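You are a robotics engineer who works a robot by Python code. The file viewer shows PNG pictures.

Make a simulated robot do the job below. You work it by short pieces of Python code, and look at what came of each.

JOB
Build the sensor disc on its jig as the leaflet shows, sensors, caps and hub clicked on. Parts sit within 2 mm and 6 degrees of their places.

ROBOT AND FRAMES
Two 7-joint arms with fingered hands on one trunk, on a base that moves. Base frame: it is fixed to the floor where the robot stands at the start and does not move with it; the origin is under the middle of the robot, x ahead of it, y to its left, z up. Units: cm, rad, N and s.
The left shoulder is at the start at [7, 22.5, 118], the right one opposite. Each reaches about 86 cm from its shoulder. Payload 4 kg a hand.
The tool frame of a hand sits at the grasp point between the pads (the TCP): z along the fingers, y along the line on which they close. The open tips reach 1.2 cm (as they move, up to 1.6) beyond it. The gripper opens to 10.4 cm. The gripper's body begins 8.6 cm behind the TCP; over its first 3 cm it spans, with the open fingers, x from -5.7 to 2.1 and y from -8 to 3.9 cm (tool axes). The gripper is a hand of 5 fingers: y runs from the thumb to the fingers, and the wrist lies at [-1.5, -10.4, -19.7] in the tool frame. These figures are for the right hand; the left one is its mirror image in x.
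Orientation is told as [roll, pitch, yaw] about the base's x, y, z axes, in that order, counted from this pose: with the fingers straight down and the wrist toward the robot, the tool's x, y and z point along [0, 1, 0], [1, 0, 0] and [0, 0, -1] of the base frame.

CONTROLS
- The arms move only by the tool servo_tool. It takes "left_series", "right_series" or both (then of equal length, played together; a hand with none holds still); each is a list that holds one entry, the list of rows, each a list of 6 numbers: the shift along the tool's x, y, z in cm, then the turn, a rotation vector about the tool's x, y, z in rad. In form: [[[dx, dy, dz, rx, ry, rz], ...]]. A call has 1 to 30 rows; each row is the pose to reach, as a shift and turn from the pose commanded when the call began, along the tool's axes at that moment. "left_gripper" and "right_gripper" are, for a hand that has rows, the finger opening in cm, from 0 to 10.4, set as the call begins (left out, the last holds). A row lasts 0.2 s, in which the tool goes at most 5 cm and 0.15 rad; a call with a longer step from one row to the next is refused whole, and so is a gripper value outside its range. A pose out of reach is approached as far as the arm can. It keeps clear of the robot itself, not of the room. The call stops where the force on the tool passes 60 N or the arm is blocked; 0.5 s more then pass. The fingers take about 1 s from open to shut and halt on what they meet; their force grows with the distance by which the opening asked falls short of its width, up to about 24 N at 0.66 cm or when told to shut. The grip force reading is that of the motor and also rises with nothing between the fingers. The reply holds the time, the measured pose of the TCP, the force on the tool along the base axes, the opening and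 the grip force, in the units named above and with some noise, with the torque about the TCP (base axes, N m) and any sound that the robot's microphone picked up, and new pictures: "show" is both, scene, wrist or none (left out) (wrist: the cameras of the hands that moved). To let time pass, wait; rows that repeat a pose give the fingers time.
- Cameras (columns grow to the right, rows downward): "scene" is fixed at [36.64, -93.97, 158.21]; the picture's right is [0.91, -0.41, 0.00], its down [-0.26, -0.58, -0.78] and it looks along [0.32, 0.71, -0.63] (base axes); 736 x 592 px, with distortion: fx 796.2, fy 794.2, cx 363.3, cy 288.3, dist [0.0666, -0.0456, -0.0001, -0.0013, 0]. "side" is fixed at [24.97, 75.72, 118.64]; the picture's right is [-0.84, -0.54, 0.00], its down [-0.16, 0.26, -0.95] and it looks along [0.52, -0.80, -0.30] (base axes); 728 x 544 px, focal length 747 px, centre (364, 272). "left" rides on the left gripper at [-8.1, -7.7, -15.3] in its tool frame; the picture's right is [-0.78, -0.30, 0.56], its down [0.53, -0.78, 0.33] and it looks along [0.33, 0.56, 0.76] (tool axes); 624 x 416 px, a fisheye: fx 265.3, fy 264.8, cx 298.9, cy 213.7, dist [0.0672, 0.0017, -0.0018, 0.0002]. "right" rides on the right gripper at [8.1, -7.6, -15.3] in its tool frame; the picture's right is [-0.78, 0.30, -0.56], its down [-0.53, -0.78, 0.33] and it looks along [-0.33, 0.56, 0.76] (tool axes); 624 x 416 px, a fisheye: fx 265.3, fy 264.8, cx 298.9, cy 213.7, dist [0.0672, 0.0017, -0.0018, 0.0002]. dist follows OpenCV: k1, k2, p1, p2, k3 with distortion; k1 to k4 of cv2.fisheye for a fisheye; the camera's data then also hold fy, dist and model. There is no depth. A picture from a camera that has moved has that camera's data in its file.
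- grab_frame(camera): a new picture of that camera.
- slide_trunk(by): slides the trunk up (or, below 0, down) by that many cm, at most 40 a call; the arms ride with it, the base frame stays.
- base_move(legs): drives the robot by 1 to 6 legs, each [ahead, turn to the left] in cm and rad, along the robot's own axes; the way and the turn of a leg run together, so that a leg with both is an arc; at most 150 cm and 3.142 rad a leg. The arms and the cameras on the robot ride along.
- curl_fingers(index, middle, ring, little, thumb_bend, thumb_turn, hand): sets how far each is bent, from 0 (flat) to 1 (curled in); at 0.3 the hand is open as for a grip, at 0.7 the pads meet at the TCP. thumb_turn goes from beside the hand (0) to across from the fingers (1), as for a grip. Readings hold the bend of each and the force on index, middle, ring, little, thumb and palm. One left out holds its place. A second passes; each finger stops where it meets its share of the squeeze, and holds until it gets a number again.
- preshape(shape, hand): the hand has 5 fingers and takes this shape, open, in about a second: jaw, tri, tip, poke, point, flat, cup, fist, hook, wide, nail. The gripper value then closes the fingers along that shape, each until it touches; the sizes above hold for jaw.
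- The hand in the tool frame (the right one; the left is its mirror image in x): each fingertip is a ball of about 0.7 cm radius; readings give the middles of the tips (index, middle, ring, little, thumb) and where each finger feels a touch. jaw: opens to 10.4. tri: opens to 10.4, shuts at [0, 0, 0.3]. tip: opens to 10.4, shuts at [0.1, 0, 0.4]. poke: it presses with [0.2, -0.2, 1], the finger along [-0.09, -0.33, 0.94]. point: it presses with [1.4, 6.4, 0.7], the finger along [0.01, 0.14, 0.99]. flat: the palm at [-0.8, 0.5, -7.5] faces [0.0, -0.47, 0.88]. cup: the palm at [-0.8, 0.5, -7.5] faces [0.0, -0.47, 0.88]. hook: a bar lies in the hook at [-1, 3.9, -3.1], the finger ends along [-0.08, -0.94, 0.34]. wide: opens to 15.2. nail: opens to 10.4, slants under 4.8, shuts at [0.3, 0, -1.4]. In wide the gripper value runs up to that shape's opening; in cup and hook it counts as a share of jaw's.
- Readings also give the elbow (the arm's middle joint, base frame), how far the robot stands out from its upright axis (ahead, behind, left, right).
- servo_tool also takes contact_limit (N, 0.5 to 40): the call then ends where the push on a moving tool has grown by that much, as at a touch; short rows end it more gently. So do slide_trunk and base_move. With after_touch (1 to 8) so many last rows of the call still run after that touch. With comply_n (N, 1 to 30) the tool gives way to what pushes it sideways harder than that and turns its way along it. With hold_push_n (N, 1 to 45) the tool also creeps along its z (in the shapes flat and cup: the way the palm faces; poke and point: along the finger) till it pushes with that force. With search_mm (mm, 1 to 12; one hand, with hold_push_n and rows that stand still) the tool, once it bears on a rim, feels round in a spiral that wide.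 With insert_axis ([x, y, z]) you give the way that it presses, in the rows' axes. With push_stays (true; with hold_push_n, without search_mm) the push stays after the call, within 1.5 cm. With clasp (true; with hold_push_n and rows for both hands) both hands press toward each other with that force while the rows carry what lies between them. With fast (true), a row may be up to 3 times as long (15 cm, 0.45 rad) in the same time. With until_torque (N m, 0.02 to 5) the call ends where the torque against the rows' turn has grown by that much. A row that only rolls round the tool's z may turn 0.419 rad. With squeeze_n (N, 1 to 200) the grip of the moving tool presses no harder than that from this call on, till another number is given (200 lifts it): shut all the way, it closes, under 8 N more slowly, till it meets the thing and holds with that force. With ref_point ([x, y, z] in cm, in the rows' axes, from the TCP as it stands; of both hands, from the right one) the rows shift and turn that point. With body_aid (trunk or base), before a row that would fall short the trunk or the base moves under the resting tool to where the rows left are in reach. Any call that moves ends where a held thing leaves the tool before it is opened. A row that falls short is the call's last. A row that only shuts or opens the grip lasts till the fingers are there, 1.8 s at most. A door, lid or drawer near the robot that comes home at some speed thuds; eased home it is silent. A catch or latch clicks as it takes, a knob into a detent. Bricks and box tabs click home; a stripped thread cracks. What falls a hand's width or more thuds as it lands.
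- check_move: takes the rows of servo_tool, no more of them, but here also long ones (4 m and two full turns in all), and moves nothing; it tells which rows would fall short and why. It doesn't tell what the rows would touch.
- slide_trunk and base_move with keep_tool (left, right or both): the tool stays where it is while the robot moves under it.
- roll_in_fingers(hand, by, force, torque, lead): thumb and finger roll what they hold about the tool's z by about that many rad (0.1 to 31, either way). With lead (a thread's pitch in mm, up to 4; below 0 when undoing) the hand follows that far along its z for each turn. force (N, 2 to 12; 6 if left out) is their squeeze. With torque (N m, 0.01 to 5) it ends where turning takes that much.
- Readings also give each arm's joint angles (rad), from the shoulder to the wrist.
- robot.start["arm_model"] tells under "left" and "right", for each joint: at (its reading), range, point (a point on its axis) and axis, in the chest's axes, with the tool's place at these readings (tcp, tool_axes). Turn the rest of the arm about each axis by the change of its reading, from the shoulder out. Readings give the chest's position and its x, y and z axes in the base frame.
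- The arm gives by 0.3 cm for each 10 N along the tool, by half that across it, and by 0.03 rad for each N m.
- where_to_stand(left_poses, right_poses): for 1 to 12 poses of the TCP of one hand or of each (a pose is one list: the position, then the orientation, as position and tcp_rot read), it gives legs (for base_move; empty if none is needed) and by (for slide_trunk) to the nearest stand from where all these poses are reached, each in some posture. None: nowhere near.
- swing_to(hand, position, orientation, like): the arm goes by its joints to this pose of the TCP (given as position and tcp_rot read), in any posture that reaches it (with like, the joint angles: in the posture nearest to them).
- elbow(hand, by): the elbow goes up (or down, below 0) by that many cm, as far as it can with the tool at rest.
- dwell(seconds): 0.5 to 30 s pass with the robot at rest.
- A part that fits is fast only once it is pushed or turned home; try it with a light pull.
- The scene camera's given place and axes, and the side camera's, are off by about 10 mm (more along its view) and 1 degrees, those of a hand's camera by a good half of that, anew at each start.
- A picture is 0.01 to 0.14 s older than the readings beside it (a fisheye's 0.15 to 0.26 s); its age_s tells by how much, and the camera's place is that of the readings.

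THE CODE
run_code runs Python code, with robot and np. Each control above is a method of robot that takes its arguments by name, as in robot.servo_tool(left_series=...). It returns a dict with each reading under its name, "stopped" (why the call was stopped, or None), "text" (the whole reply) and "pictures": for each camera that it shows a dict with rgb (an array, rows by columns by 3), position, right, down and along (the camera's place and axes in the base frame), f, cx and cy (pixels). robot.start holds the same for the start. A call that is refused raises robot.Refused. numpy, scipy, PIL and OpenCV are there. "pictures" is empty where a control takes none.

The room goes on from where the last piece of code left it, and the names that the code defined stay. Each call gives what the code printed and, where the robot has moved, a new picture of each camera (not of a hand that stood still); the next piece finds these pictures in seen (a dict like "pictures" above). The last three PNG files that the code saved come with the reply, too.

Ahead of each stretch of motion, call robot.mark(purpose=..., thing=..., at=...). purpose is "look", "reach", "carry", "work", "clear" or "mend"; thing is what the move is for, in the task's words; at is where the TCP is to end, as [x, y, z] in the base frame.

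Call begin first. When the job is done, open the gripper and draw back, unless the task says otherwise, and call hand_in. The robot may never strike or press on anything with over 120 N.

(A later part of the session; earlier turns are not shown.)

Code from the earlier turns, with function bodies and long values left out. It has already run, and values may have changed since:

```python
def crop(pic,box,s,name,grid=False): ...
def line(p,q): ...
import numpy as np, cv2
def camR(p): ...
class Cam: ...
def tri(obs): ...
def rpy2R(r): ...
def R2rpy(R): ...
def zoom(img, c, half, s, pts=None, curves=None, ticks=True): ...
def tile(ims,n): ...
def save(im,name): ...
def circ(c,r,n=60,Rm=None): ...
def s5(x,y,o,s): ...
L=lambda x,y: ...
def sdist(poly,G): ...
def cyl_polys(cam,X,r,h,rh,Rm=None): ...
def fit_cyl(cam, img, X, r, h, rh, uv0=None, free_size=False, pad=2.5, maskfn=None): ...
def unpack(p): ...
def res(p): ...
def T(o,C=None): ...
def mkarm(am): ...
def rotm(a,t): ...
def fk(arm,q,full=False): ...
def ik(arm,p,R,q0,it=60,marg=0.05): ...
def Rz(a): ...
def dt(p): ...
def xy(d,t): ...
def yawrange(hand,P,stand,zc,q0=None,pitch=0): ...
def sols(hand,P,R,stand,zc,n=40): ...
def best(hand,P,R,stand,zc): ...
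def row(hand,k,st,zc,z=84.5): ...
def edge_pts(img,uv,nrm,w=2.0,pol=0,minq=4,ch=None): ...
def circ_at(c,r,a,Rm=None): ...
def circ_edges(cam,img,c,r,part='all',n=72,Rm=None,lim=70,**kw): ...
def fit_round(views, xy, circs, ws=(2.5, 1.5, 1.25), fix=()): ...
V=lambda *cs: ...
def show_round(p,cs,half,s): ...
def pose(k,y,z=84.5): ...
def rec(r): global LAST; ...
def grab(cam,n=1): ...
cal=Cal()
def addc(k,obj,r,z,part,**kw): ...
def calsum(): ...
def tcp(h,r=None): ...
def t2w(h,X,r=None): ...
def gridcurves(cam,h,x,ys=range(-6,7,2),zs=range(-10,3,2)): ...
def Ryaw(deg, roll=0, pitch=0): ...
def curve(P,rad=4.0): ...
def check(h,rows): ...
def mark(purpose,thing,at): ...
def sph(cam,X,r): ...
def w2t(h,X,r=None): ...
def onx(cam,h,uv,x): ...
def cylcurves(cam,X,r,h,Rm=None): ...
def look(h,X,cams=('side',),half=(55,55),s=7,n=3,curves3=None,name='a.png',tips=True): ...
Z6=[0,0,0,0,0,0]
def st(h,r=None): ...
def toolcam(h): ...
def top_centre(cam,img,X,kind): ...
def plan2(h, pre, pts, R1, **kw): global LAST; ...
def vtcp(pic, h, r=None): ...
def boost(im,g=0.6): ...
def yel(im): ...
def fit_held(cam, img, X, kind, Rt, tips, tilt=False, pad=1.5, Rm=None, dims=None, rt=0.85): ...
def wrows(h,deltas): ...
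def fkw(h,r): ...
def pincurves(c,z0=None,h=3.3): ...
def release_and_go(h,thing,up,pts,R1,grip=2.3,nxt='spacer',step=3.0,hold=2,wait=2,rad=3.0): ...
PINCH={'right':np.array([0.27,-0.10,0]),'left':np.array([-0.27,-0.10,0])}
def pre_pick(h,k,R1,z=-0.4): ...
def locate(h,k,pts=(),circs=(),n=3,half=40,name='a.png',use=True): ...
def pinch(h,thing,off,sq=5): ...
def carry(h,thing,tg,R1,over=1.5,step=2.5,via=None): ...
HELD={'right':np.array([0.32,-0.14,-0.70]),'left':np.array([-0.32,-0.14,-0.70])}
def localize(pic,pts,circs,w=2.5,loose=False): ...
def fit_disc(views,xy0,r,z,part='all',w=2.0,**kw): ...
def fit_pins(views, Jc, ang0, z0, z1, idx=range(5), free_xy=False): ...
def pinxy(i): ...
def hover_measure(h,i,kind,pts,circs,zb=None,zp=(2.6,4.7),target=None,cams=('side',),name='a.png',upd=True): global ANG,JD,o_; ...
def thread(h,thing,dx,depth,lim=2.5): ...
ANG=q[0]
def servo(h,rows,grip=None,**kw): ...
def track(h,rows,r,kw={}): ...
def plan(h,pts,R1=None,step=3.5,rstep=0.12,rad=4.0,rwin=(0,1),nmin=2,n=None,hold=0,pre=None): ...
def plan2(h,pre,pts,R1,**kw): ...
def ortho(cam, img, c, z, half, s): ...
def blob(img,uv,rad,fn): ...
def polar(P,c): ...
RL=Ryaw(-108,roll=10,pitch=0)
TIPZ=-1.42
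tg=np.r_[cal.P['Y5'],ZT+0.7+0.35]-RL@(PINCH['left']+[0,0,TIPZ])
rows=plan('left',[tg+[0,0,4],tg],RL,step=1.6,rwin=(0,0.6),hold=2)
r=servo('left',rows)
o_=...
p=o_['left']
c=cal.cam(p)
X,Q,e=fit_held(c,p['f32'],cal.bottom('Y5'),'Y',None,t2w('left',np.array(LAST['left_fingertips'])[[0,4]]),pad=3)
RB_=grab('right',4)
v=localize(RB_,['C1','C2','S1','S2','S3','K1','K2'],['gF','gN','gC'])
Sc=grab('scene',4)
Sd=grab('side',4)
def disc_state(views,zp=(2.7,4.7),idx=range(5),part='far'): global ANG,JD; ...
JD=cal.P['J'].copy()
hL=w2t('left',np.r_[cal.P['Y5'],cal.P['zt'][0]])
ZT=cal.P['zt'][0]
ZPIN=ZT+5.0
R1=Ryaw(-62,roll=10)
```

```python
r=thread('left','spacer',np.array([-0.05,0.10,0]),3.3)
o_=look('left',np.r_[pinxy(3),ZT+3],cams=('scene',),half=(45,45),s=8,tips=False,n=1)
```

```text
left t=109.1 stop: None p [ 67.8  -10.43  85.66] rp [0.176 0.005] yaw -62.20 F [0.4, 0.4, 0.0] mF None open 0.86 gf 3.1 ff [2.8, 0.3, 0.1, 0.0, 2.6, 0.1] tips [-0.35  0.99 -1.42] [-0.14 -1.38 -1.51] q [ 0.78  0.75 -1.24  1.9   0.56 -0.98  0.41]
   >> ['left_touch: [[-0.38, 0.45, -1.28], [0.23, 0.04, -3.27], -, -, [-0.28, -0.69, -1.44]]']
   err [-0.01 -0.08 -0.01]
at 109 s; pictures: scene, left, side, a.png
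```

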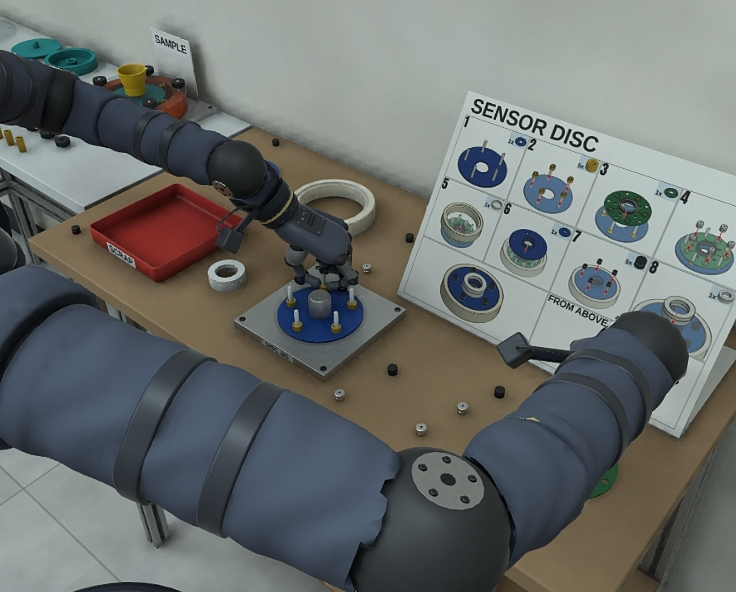

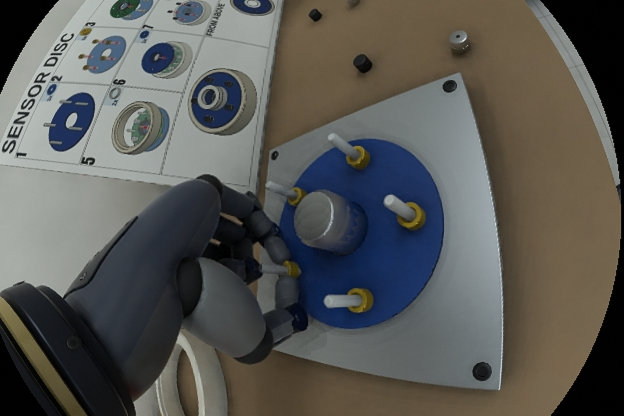

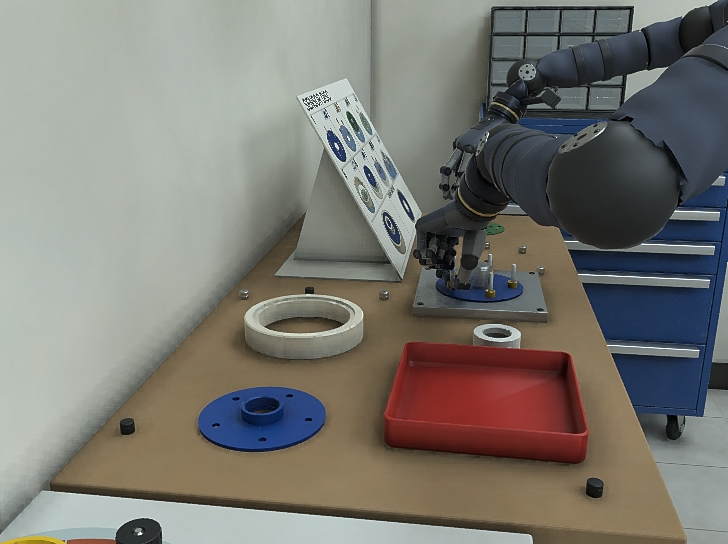

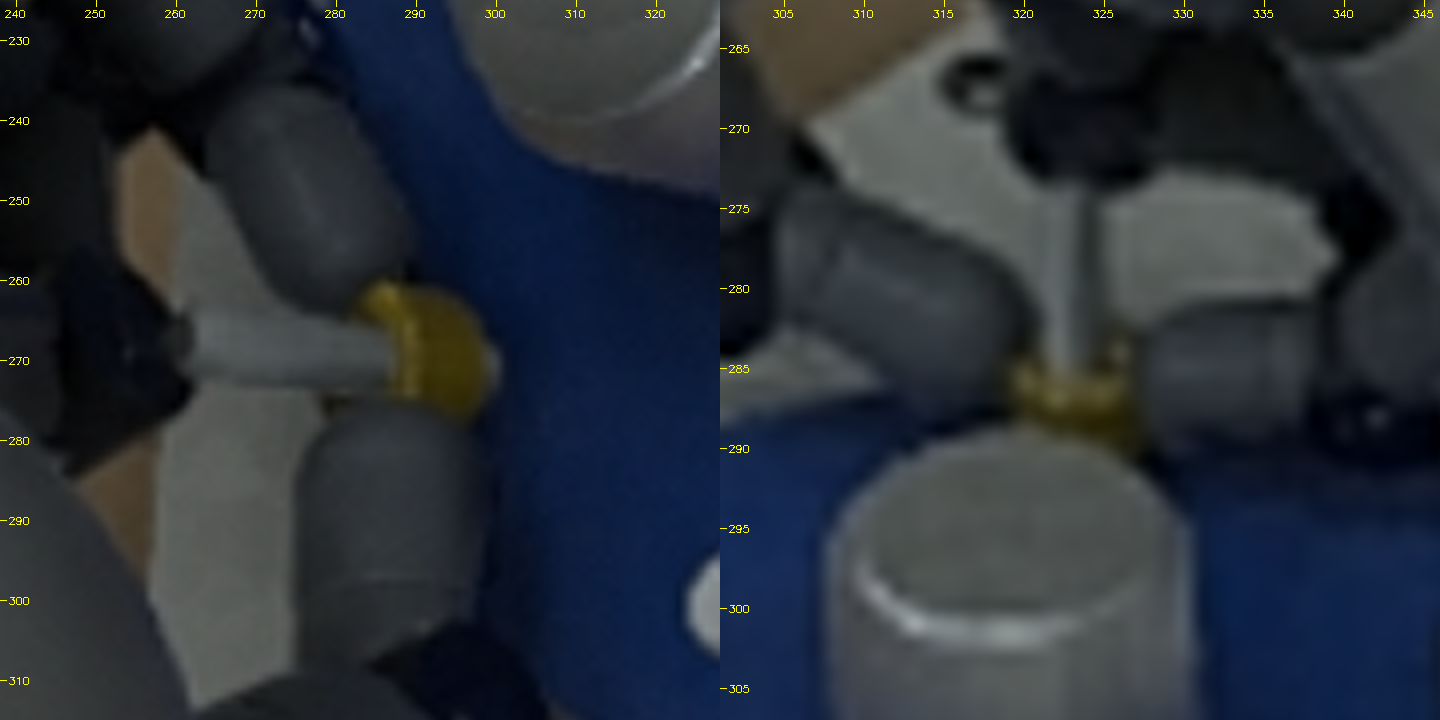

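```python
release_and_go('left','spacer',4.2,[np.r_[xy(66,-24),ZT+11]],Ryaw(-55),nxt='sensor',step=3.5,hold=2)
Sc=grab('scene',4); Sd=grab('side',4); LW=grab('left',4)
localize(LW,['K0','K1','K2','K3','S4','C1','S1'],['hT','hI'])
disc_state([(cal.cam(p),p['f32']) for p in (Sc,Sd,LW)])
ims=[]
for p,k in ((Sc,8),(Sd,8),(LW,6)):
    c=cal.cam(p); ims.append(zoom(p['rgb'],c.proj(np.r_[JD,ZT+2.5]),(400//k,330//k),k,curves=sum([cylcurves(c,np.r_[pinxy(i),ZT+1.68],.65,.72) for i in range(5)],[])+pincurves(c)))
c=cal.cam(RB_); ims.append(zoom(boost(RB_['f32'],.7),(280,255),(80,66),5))
save(tile(ims,2),'a.png')
```

```text
left t=112.0 stop: None p [ 67.88 -10.41  89.89] rp [0.178 0.003] yaw -62.20 F [0.0, 0.6, 0.0] mF None open 2.34 gf 0.2 ff [0.0, 0.0, 0.0, 0.0, 0.1, 0.0] tips [-0.14  1.88 -1.39] [-0.17 -2.01 -1.49] q [ 0.84  0.77 -1.22  1.98  0.63 -1.06  0.41]
   err [ 0.08 -0.05  0.02]
left t=113.9 stop: None p [70.14  5.88 95.13] rp [0.001 0.001] yaw -54.98 F [-0.5, 0.6, -0.1] mF [0.14, -0.06, 0.16] open 2.34 gf 0.1 ff [0.0, 0.0, 0.0, 0.0, 0.0, 0.0] tips [-0.14  1.88 -1.39] [-0.17 -2.01 -1.49] q [ 0.9   1.12 -1.06  1.8   1.27 -0.88  0.01]
   err [ 0.16 -0.07  0.15]
21 left [-0.001 -0.     0.001  0.021 -0.063 -0.038] K0(-0.1,-0.1) K1(-0.0,-0.0) K2(0.1,0.1) K3(-0.0,0.2) S4(0.1,-0.0) C1(0.1,0.0) S1(0.0,-0.2) hT:0.05 hI:0.21
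disc [ 65.249 -14.728] [0.031 0.029] ang -155.22 0.23
at 116 s; pictures: scene, left, side, a.png
```

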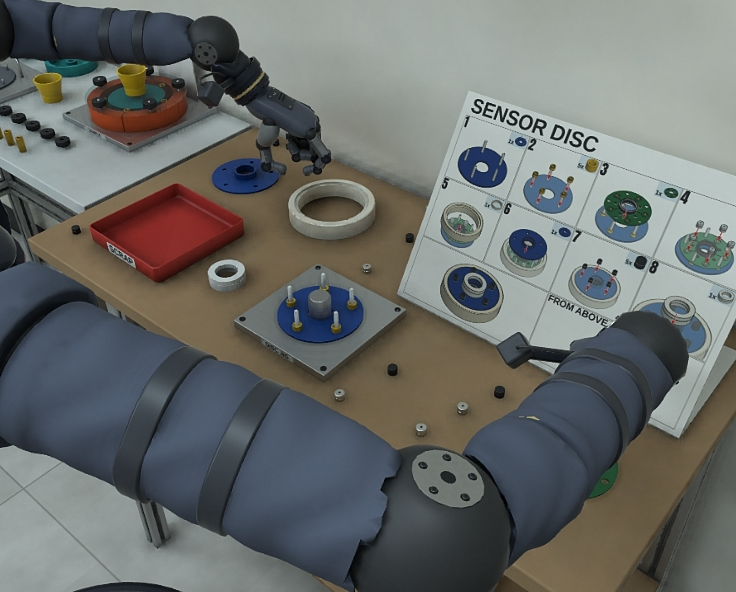

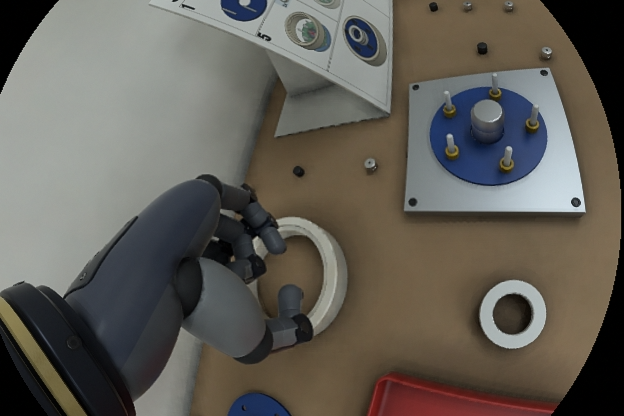

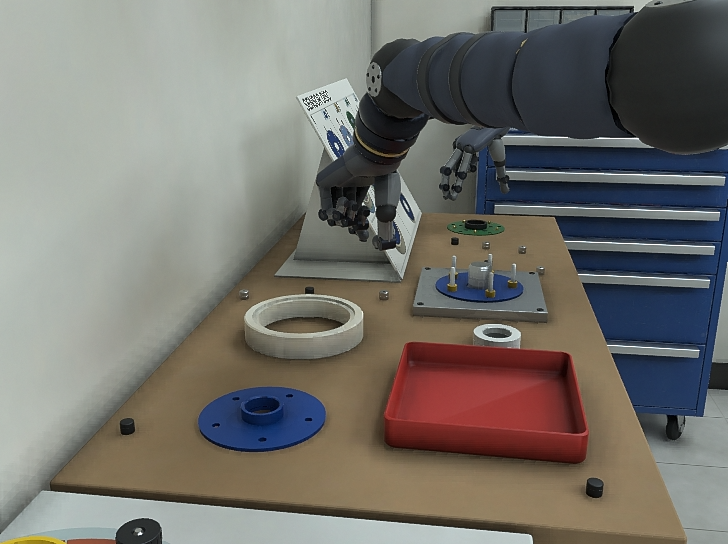

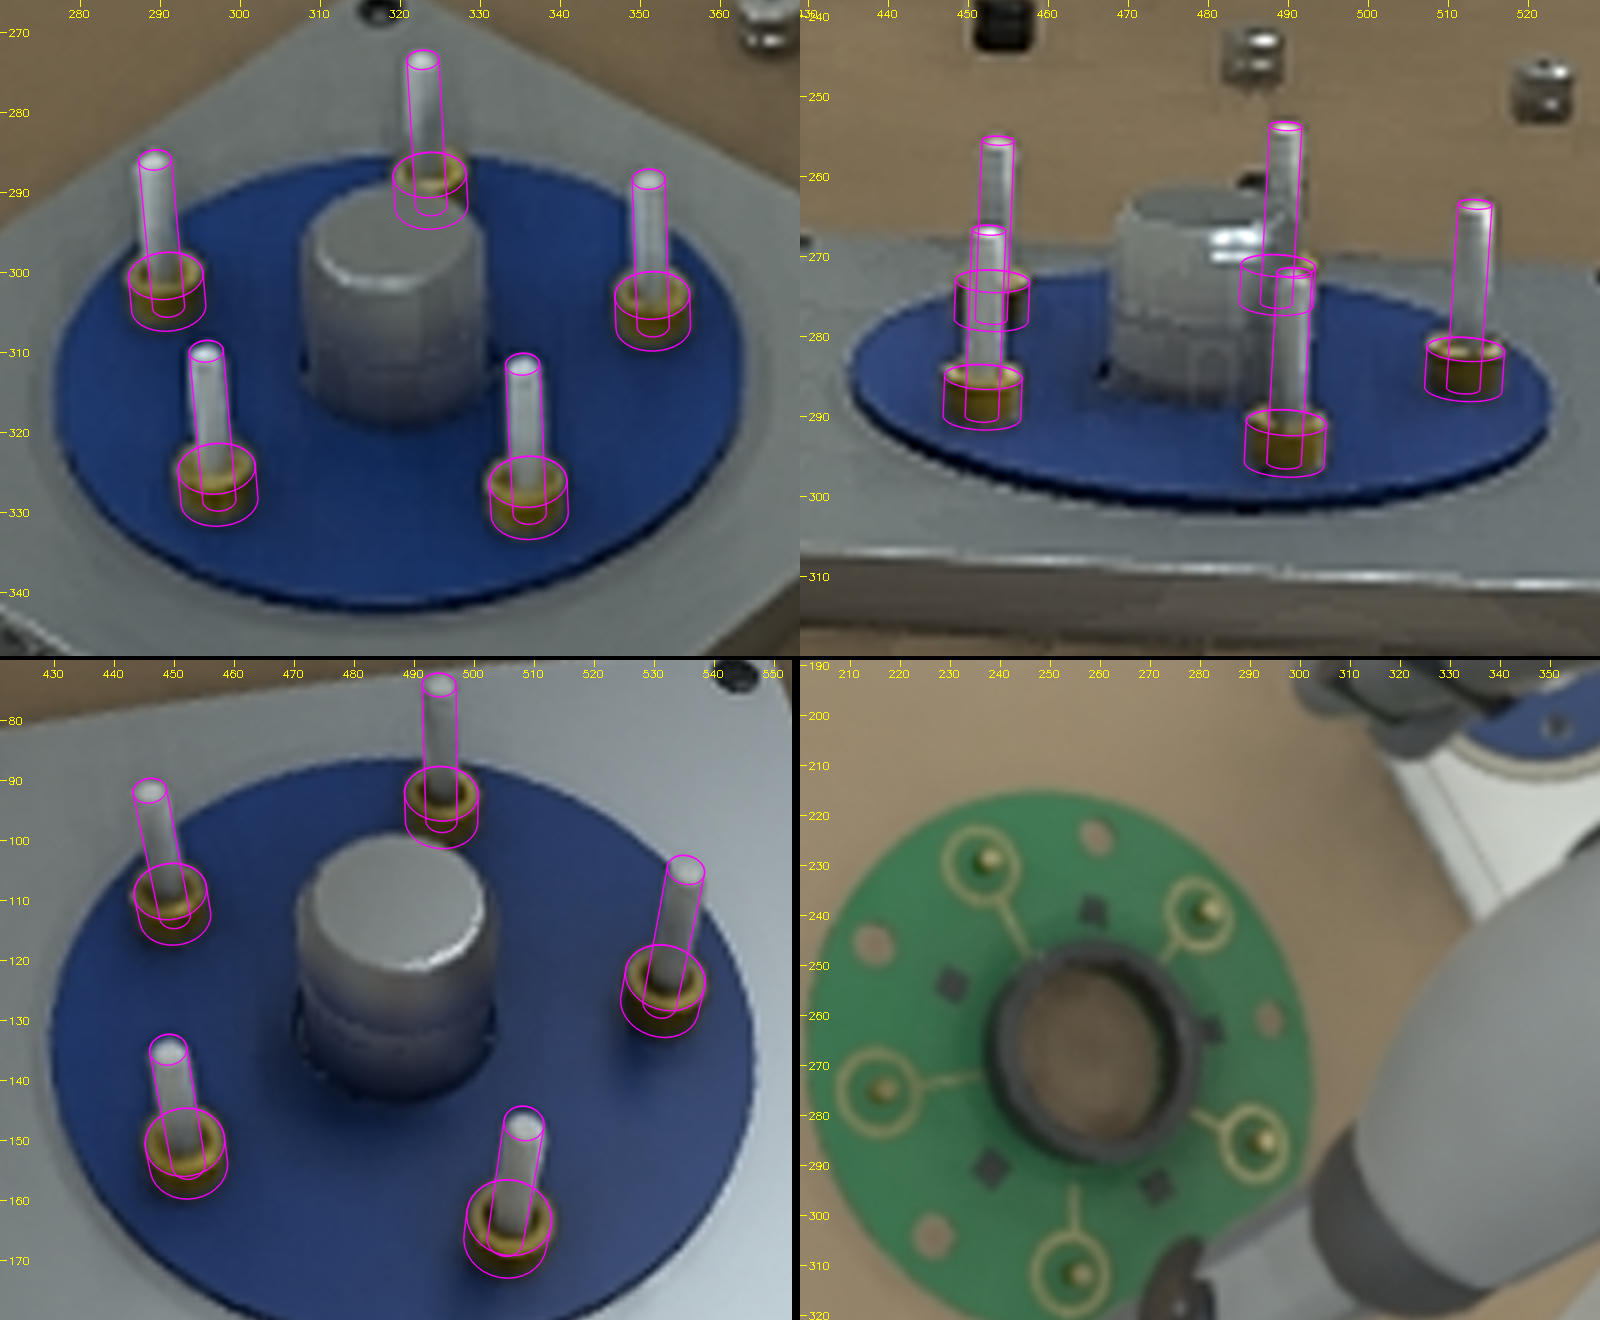

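```python
ZT=cal.P['zt'][0]
R1=Ryaw(32); tg=np.r_[cal.P['board'],ZT+2.6]-R1@[-0.05,0.08,0]
mark('reach','board',tg-[0,0,1.2]); r=servo('right',plan('right',[tg],R1,step=1.3,hold=3),grip=5.0); print(r['right_fingertips'])
o_={c:grab(c,3) for c in ('right','side','left')}
localize(o_['right'],['C1','C2','S1','S2','S3'],['gF','gN','gC'])
ims=[]
for cn,k,hf in (('right',6,70),('side',12,35)):
    c=cal.cam(o_[cn]); ims.append(zoom(boost(o_[cn]['f32'],.7),c.proj(t2w('right',[0,0,-1.5])),hf,k,curves=[sph(c,x,0.7) for x in t2w('right',np.array(LAST['right_fingertips'])[[0,1,4]])]+(gridcurves(c,'right',0,zs=range(-6,3,1),ys=range(-6,7,1)) if cn=='side' else [])))
save(tile(ims,2),'a.png')
```

```text
right t=117.6 stop: None p [ 81.73 -49.55  86.53] rp [0.003 0.004] yaw 31.88 F [0.3, -0.2, 0.0] mF [0.33, -0.01, 0.13] open 5.0 gf 0.1 ff [0.0, 0.0, 0.0, 0.1, 0.0, 0.1] tips [0.93 3.23 0.38] [ 0.   -3.38  0.28] q [ 1.13  0.87 -1.48  1.23  1.86 -0.73 -0.8 ]
   err [ 0.01 -0.04 -0.03]
[[0.93, 3.23, 0.38], [-0.92, 3.23, 0.33], [-2.47, -0.67, -5.56], [-3.67, -0.79, -6.2], [0.0, -3.38, 0.28]]
22 right [ 0.001  0.001  0.001 -0.028  0.032  0.017] C1(-0.0,0.0) C2(0.0,0.1) S1(-0.4,-0.2) S2(-0.0,-0.1) S3(-0.0,0.0) gF:0.11 gN:0.14 gC:0.20
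at 118 s; pictures: scene, right, side, a.png
```

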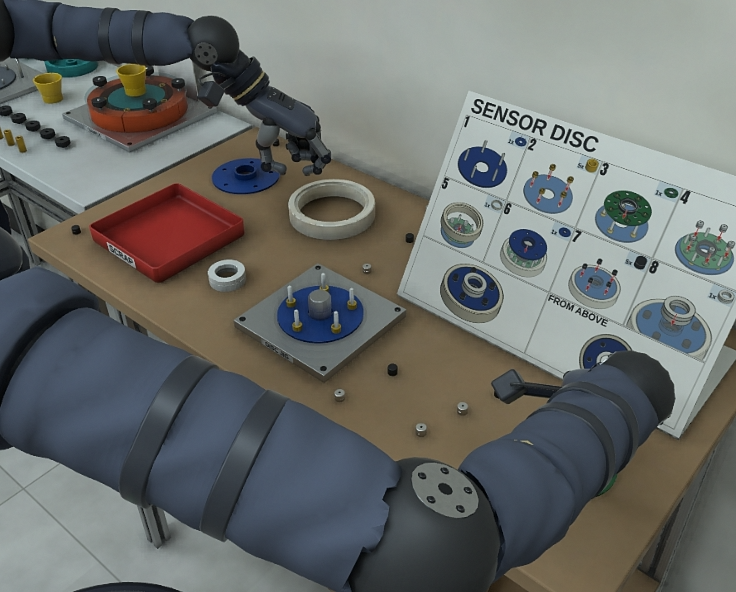

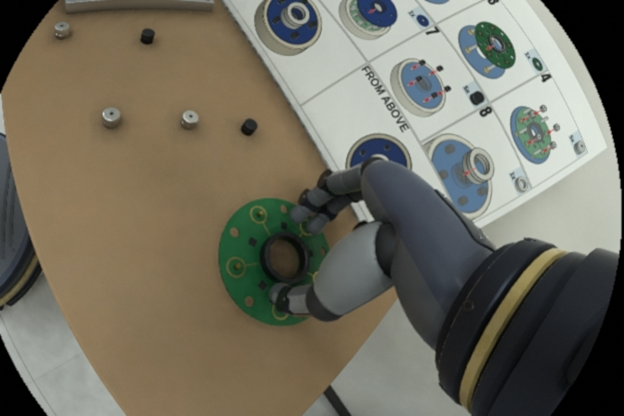

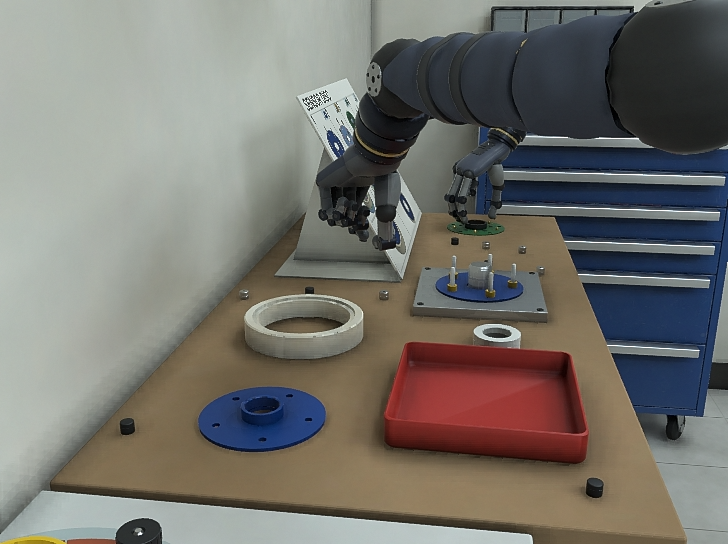

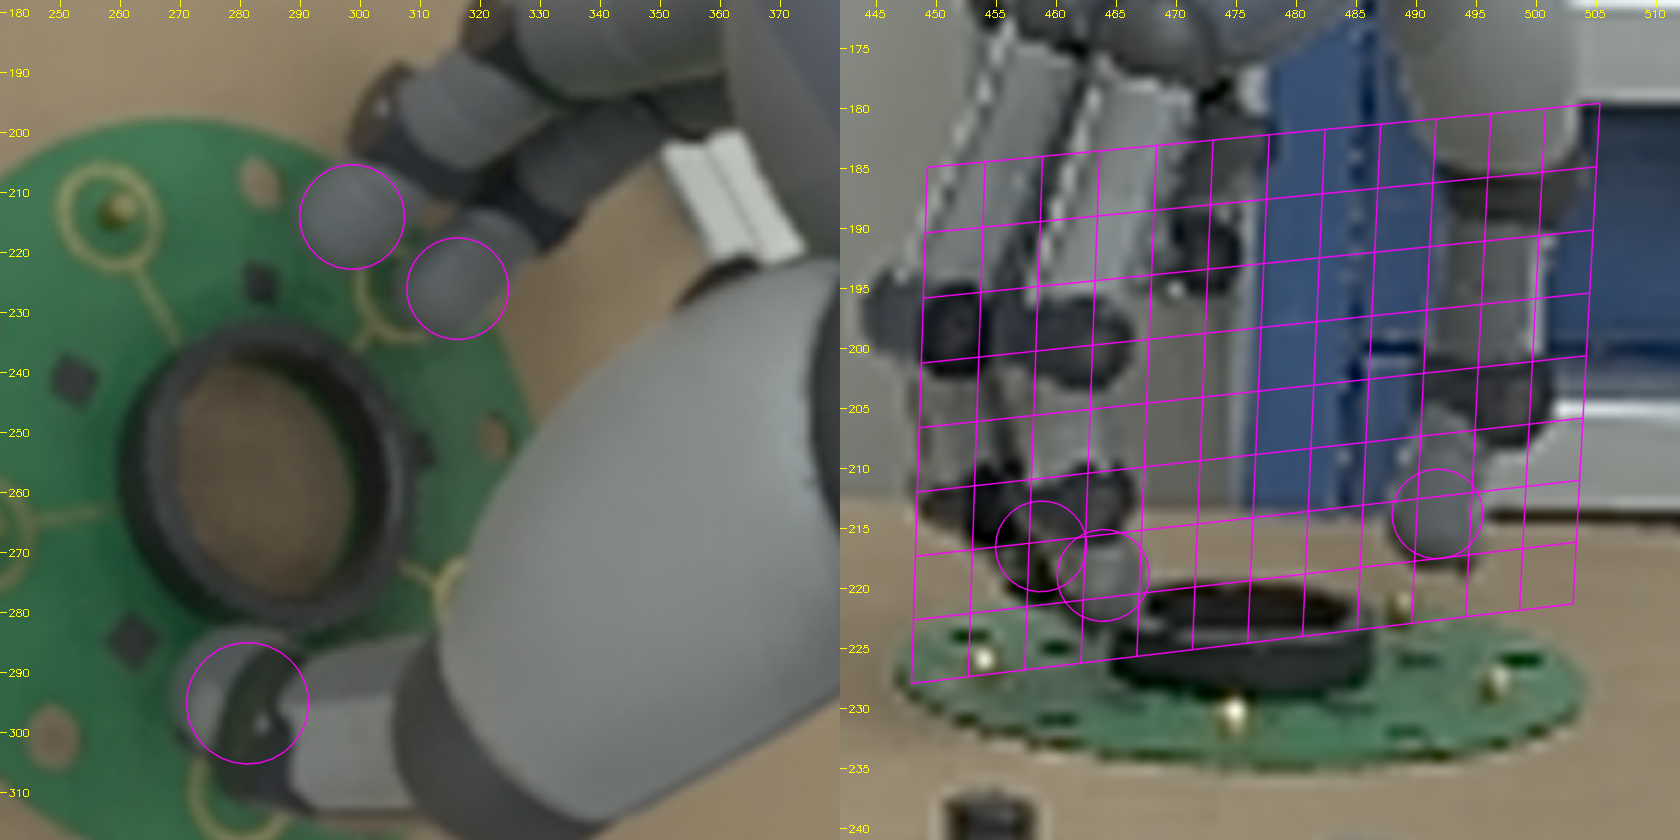

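```python
pc,Rc=vtcp(o_['right'],'right'); dv=pc-tcp('right')[0]; print(dv)
R1=Ryaw(52); tg=np.r_[cal.P['board']-dv[:2],ZT+1.45]-R1@[-0.03,0.0,0]
mark('reach','board',tg-[0,0,.2]); r=servo('right',plan('right',[tg],R1,step=0.5,rwin=(0,0.8)),grip=4.65)
print(w2t('right',np.r_[cal.P['board']-dv[:2],ZT]))
r=servo('right',[Z6]*5,hold_push_n=3)
```

```text
[-0.028  0.034  0.015]
right t=119.0 stop: None p [ 81.71 -49.53  85.33] rp [-0.001  0.001] yaw 51.71 F [0.3, 0.9, -0.7] mF None open 4.59 gf 0.0 ff [0.0, 0.1, 0.0, 0.0, 0.0, 0.0] tips [0.88 2.93 0.4 ] [ 0.04 -3.06  0.25] q [ 1.09  0.75 -1.37  0.98  2.01 -1.01 -1.31]
   err [-0.1  -0.03 -0.08]
[-0.12   0.053  1.371]
right t=120.2 stop: None p [ 81.75 -49.49  85.3 ] rp [-0.001 -0.001] yaw 51.65 F [0.1, 0.3, 3.8] mF [-0.48, -0.13, 2.39] open 4.64 gf 0.1 ff [1.6, 0.6, 0.0, 0.0, 1.5, 0.0] tips [0.88 2.93 0.4 ] [ 0.04 -3.06  0.25] q [ 1.09  0.75 -1.37  0.97  2.01 -1.   -1.31]
   >> ['right_touch: [[1.22, 3.16, 1.21], [-1.23, 2.95, 1.21], -, -, [0.46, -3.48, 1.21]]']
at 120 s; pictures: scene, right, side
```

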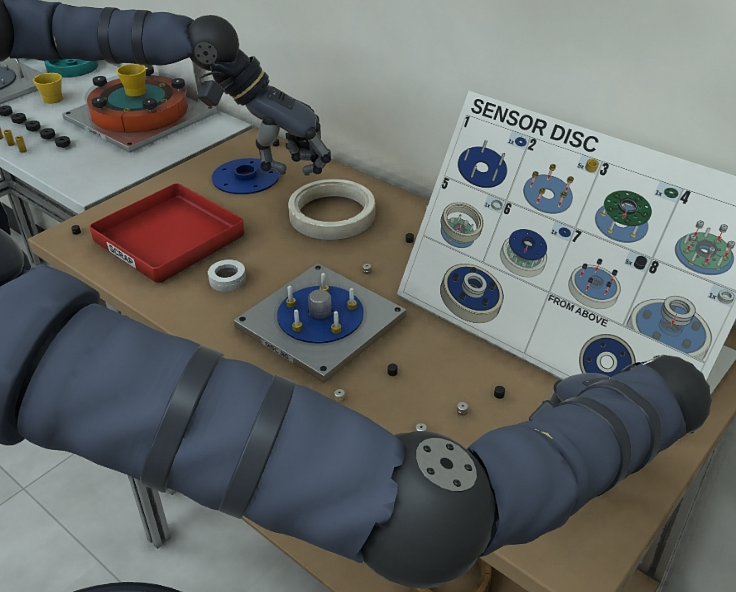

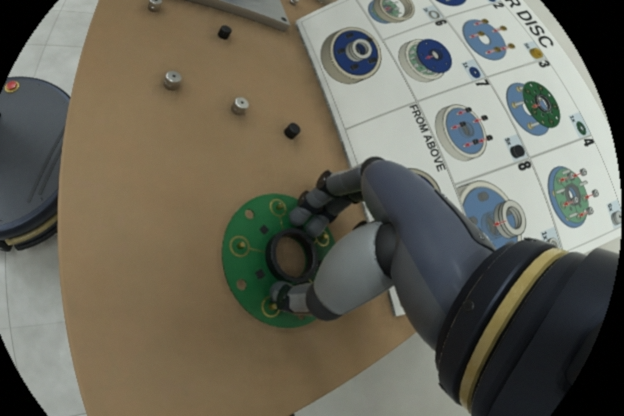

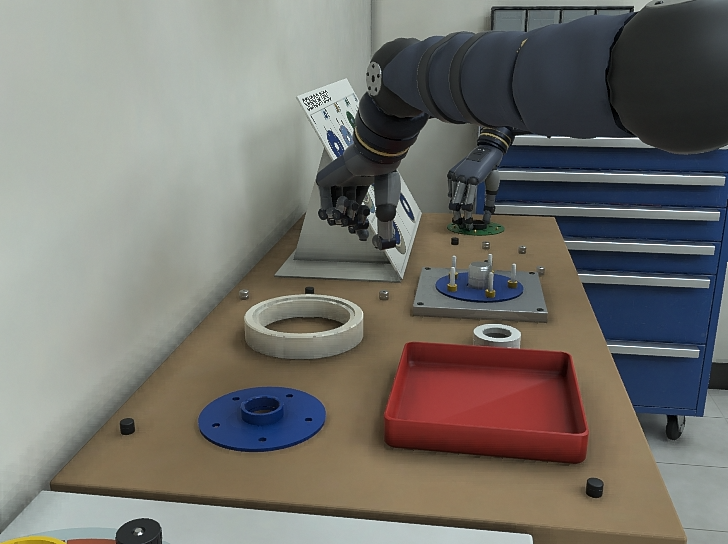

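```python
r=servo('right',[Z6]*3,grip=0,squeeze_n=8,hold_push_n=2.5); print(r['right_fingertips'])
GB=grab('right',3); GBlog=LAST
save(zoom(boost(GB['f32'],.7),(280,258),(75,75),6),'a.png')
```

```text
right t=121.3 stop: None p [ 81.71 -49.51  85.3 ] rp [-0.001  0.001] yaw 51.65 F [0.6, 0.0, 2.3] mF [0.27, 0.18, 2.71] open 3.63 gf 8.0 ff [3.7, 2.9, 0.0, 0.0, 6.4, 0.1] tips [0.92 2.51 0.41] [ 0.03 -2.52  0.3 ] q [ 1.09  0.75 -1.37  0.98  2.   -1.01 -1.31]
   >> ['right_touch: [[0.78, 2.1, 0.6], [-0.88, 2.0, 0.52], -, -, [0.16, -2.23, 0.57]]']
[[0.92, 2.51, 0.41], [-0.85, 2.59, 0.44], [-2.59, -0.69, -5.79], [-3.58, -0.75, -6.42], [0.03, -2.52, 0.3]]
at 121 s; pictures: scene, right, side, a.png
```

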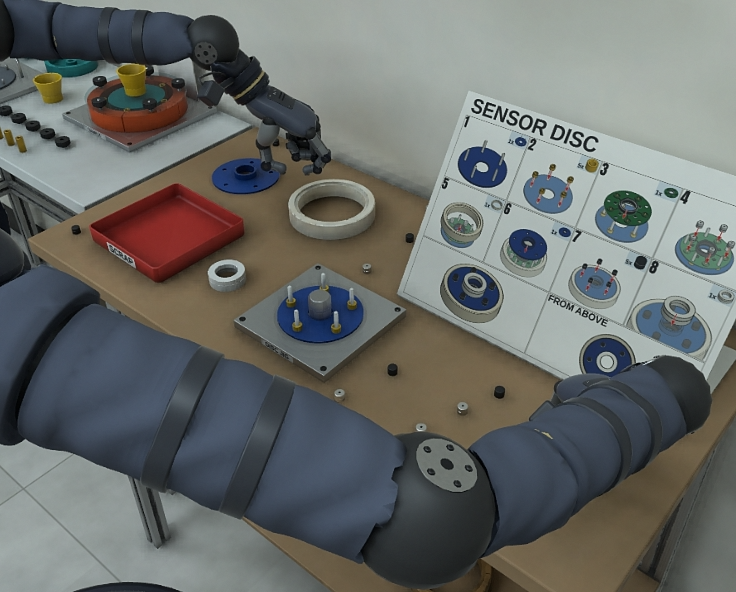

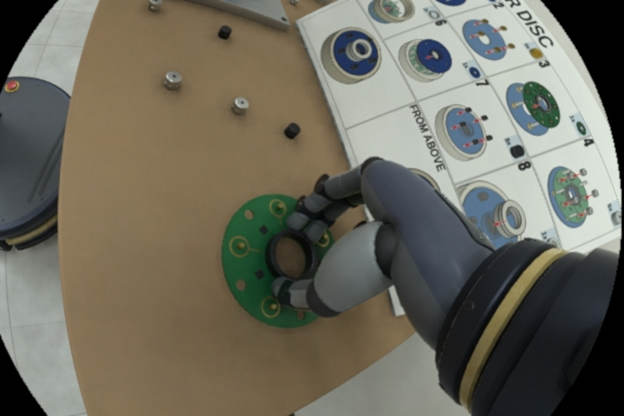

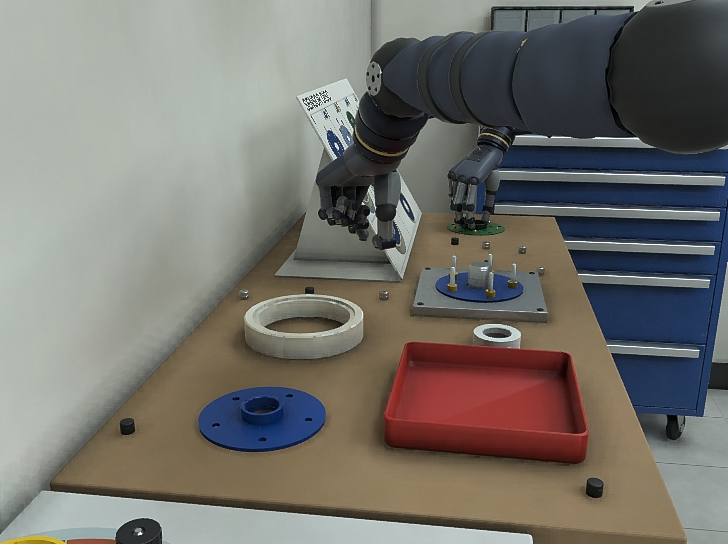

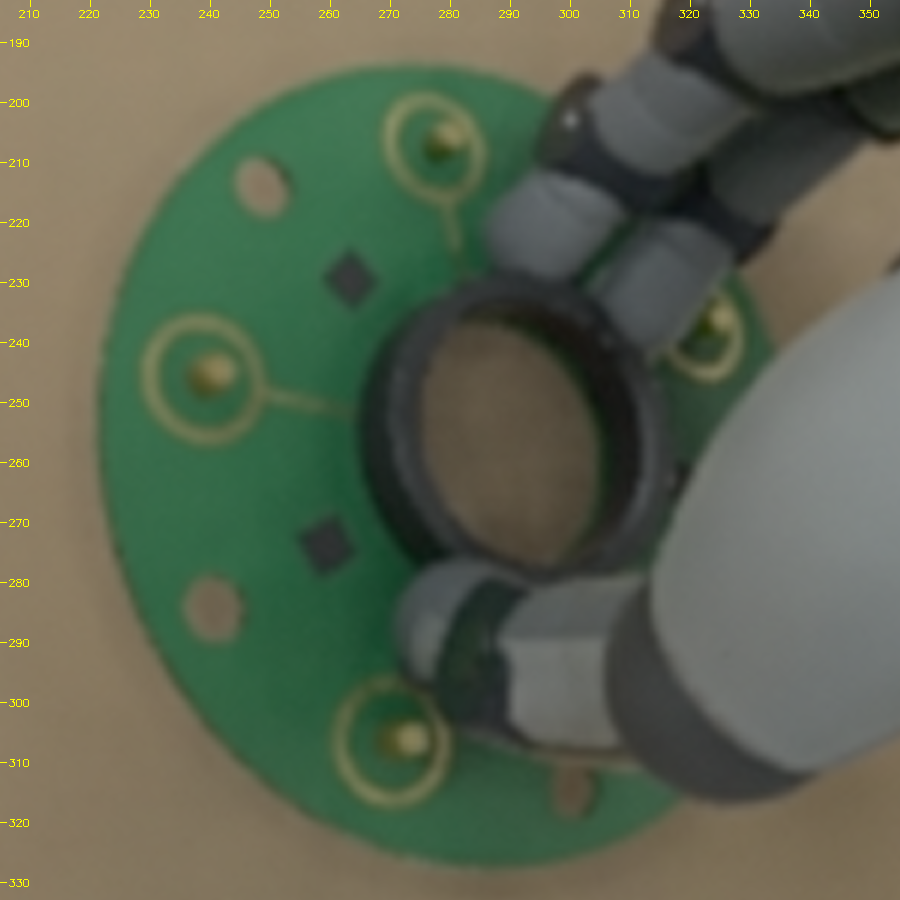

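```python
hb=np.array([-0.05,0.0,1.35]); ZPIN=ZT+5.0
R1=Ryaw(35.4); carry('right','board',np.r_[JD,ZPIN+0.8]-R1@hb,R1,step=3.2,over=1.8)
o_={c:grab(c,3) for c in ('right','side','left')}
localize(o_['right'],['K0','K1','K3','C1'],['hT','hI','rT'])
ims=[]
for cn,k,hf in (('right',5,85),('side',8,53),('left',5,85)):
    pp=o_[cn]; c=cal.cam(pp) if cn!='left' else cal.cam(LW); X=t2w('right',hb)
    ims.append(zoom(boost(pp['f32'],.7),c.proj(X),hf,k,curves=[c.proj(circ(X+[0,0,.13],5.32))]+pincurves(c)))
save(tile(ims,2),'a.png')
```

```text
right t=125.9 stop: None p [ 65.25 -14.68  91.18] rp [0.002 0.002] yaw 35.49 F [-0.4, 0.8, -0.5] mF [0.46, 0.38, -0.58] open 3.5 gf 7.7 ff [4.0, 3.3, 0.0, 0.1, 7.4, 0.1] tips [0.95 2.39 0.42] [ 0.03 -2.52  0.3 ] q [ 1.2   0.35 -1.6   1.75  0.86 -0.92  0.59]
   >> ['right_touch: [[0.85, 1.97, 0.4], [-0.7, 1.92, 0.42], -, -, [0.06, -2.1, 0.34]]']
   err [0.04 0.02 0.07]
23 right [ 0.001  0.    -0.    -0.02   0.066  0.104] K0(-0.2,-0.1) K1(0.1,-0.1) K3(0.1,0.0) C1(0.4,0.1) hT:0.09 hI:0.17 rT:0.08
at 126 s; pictures: scene, right, side, a.png
```

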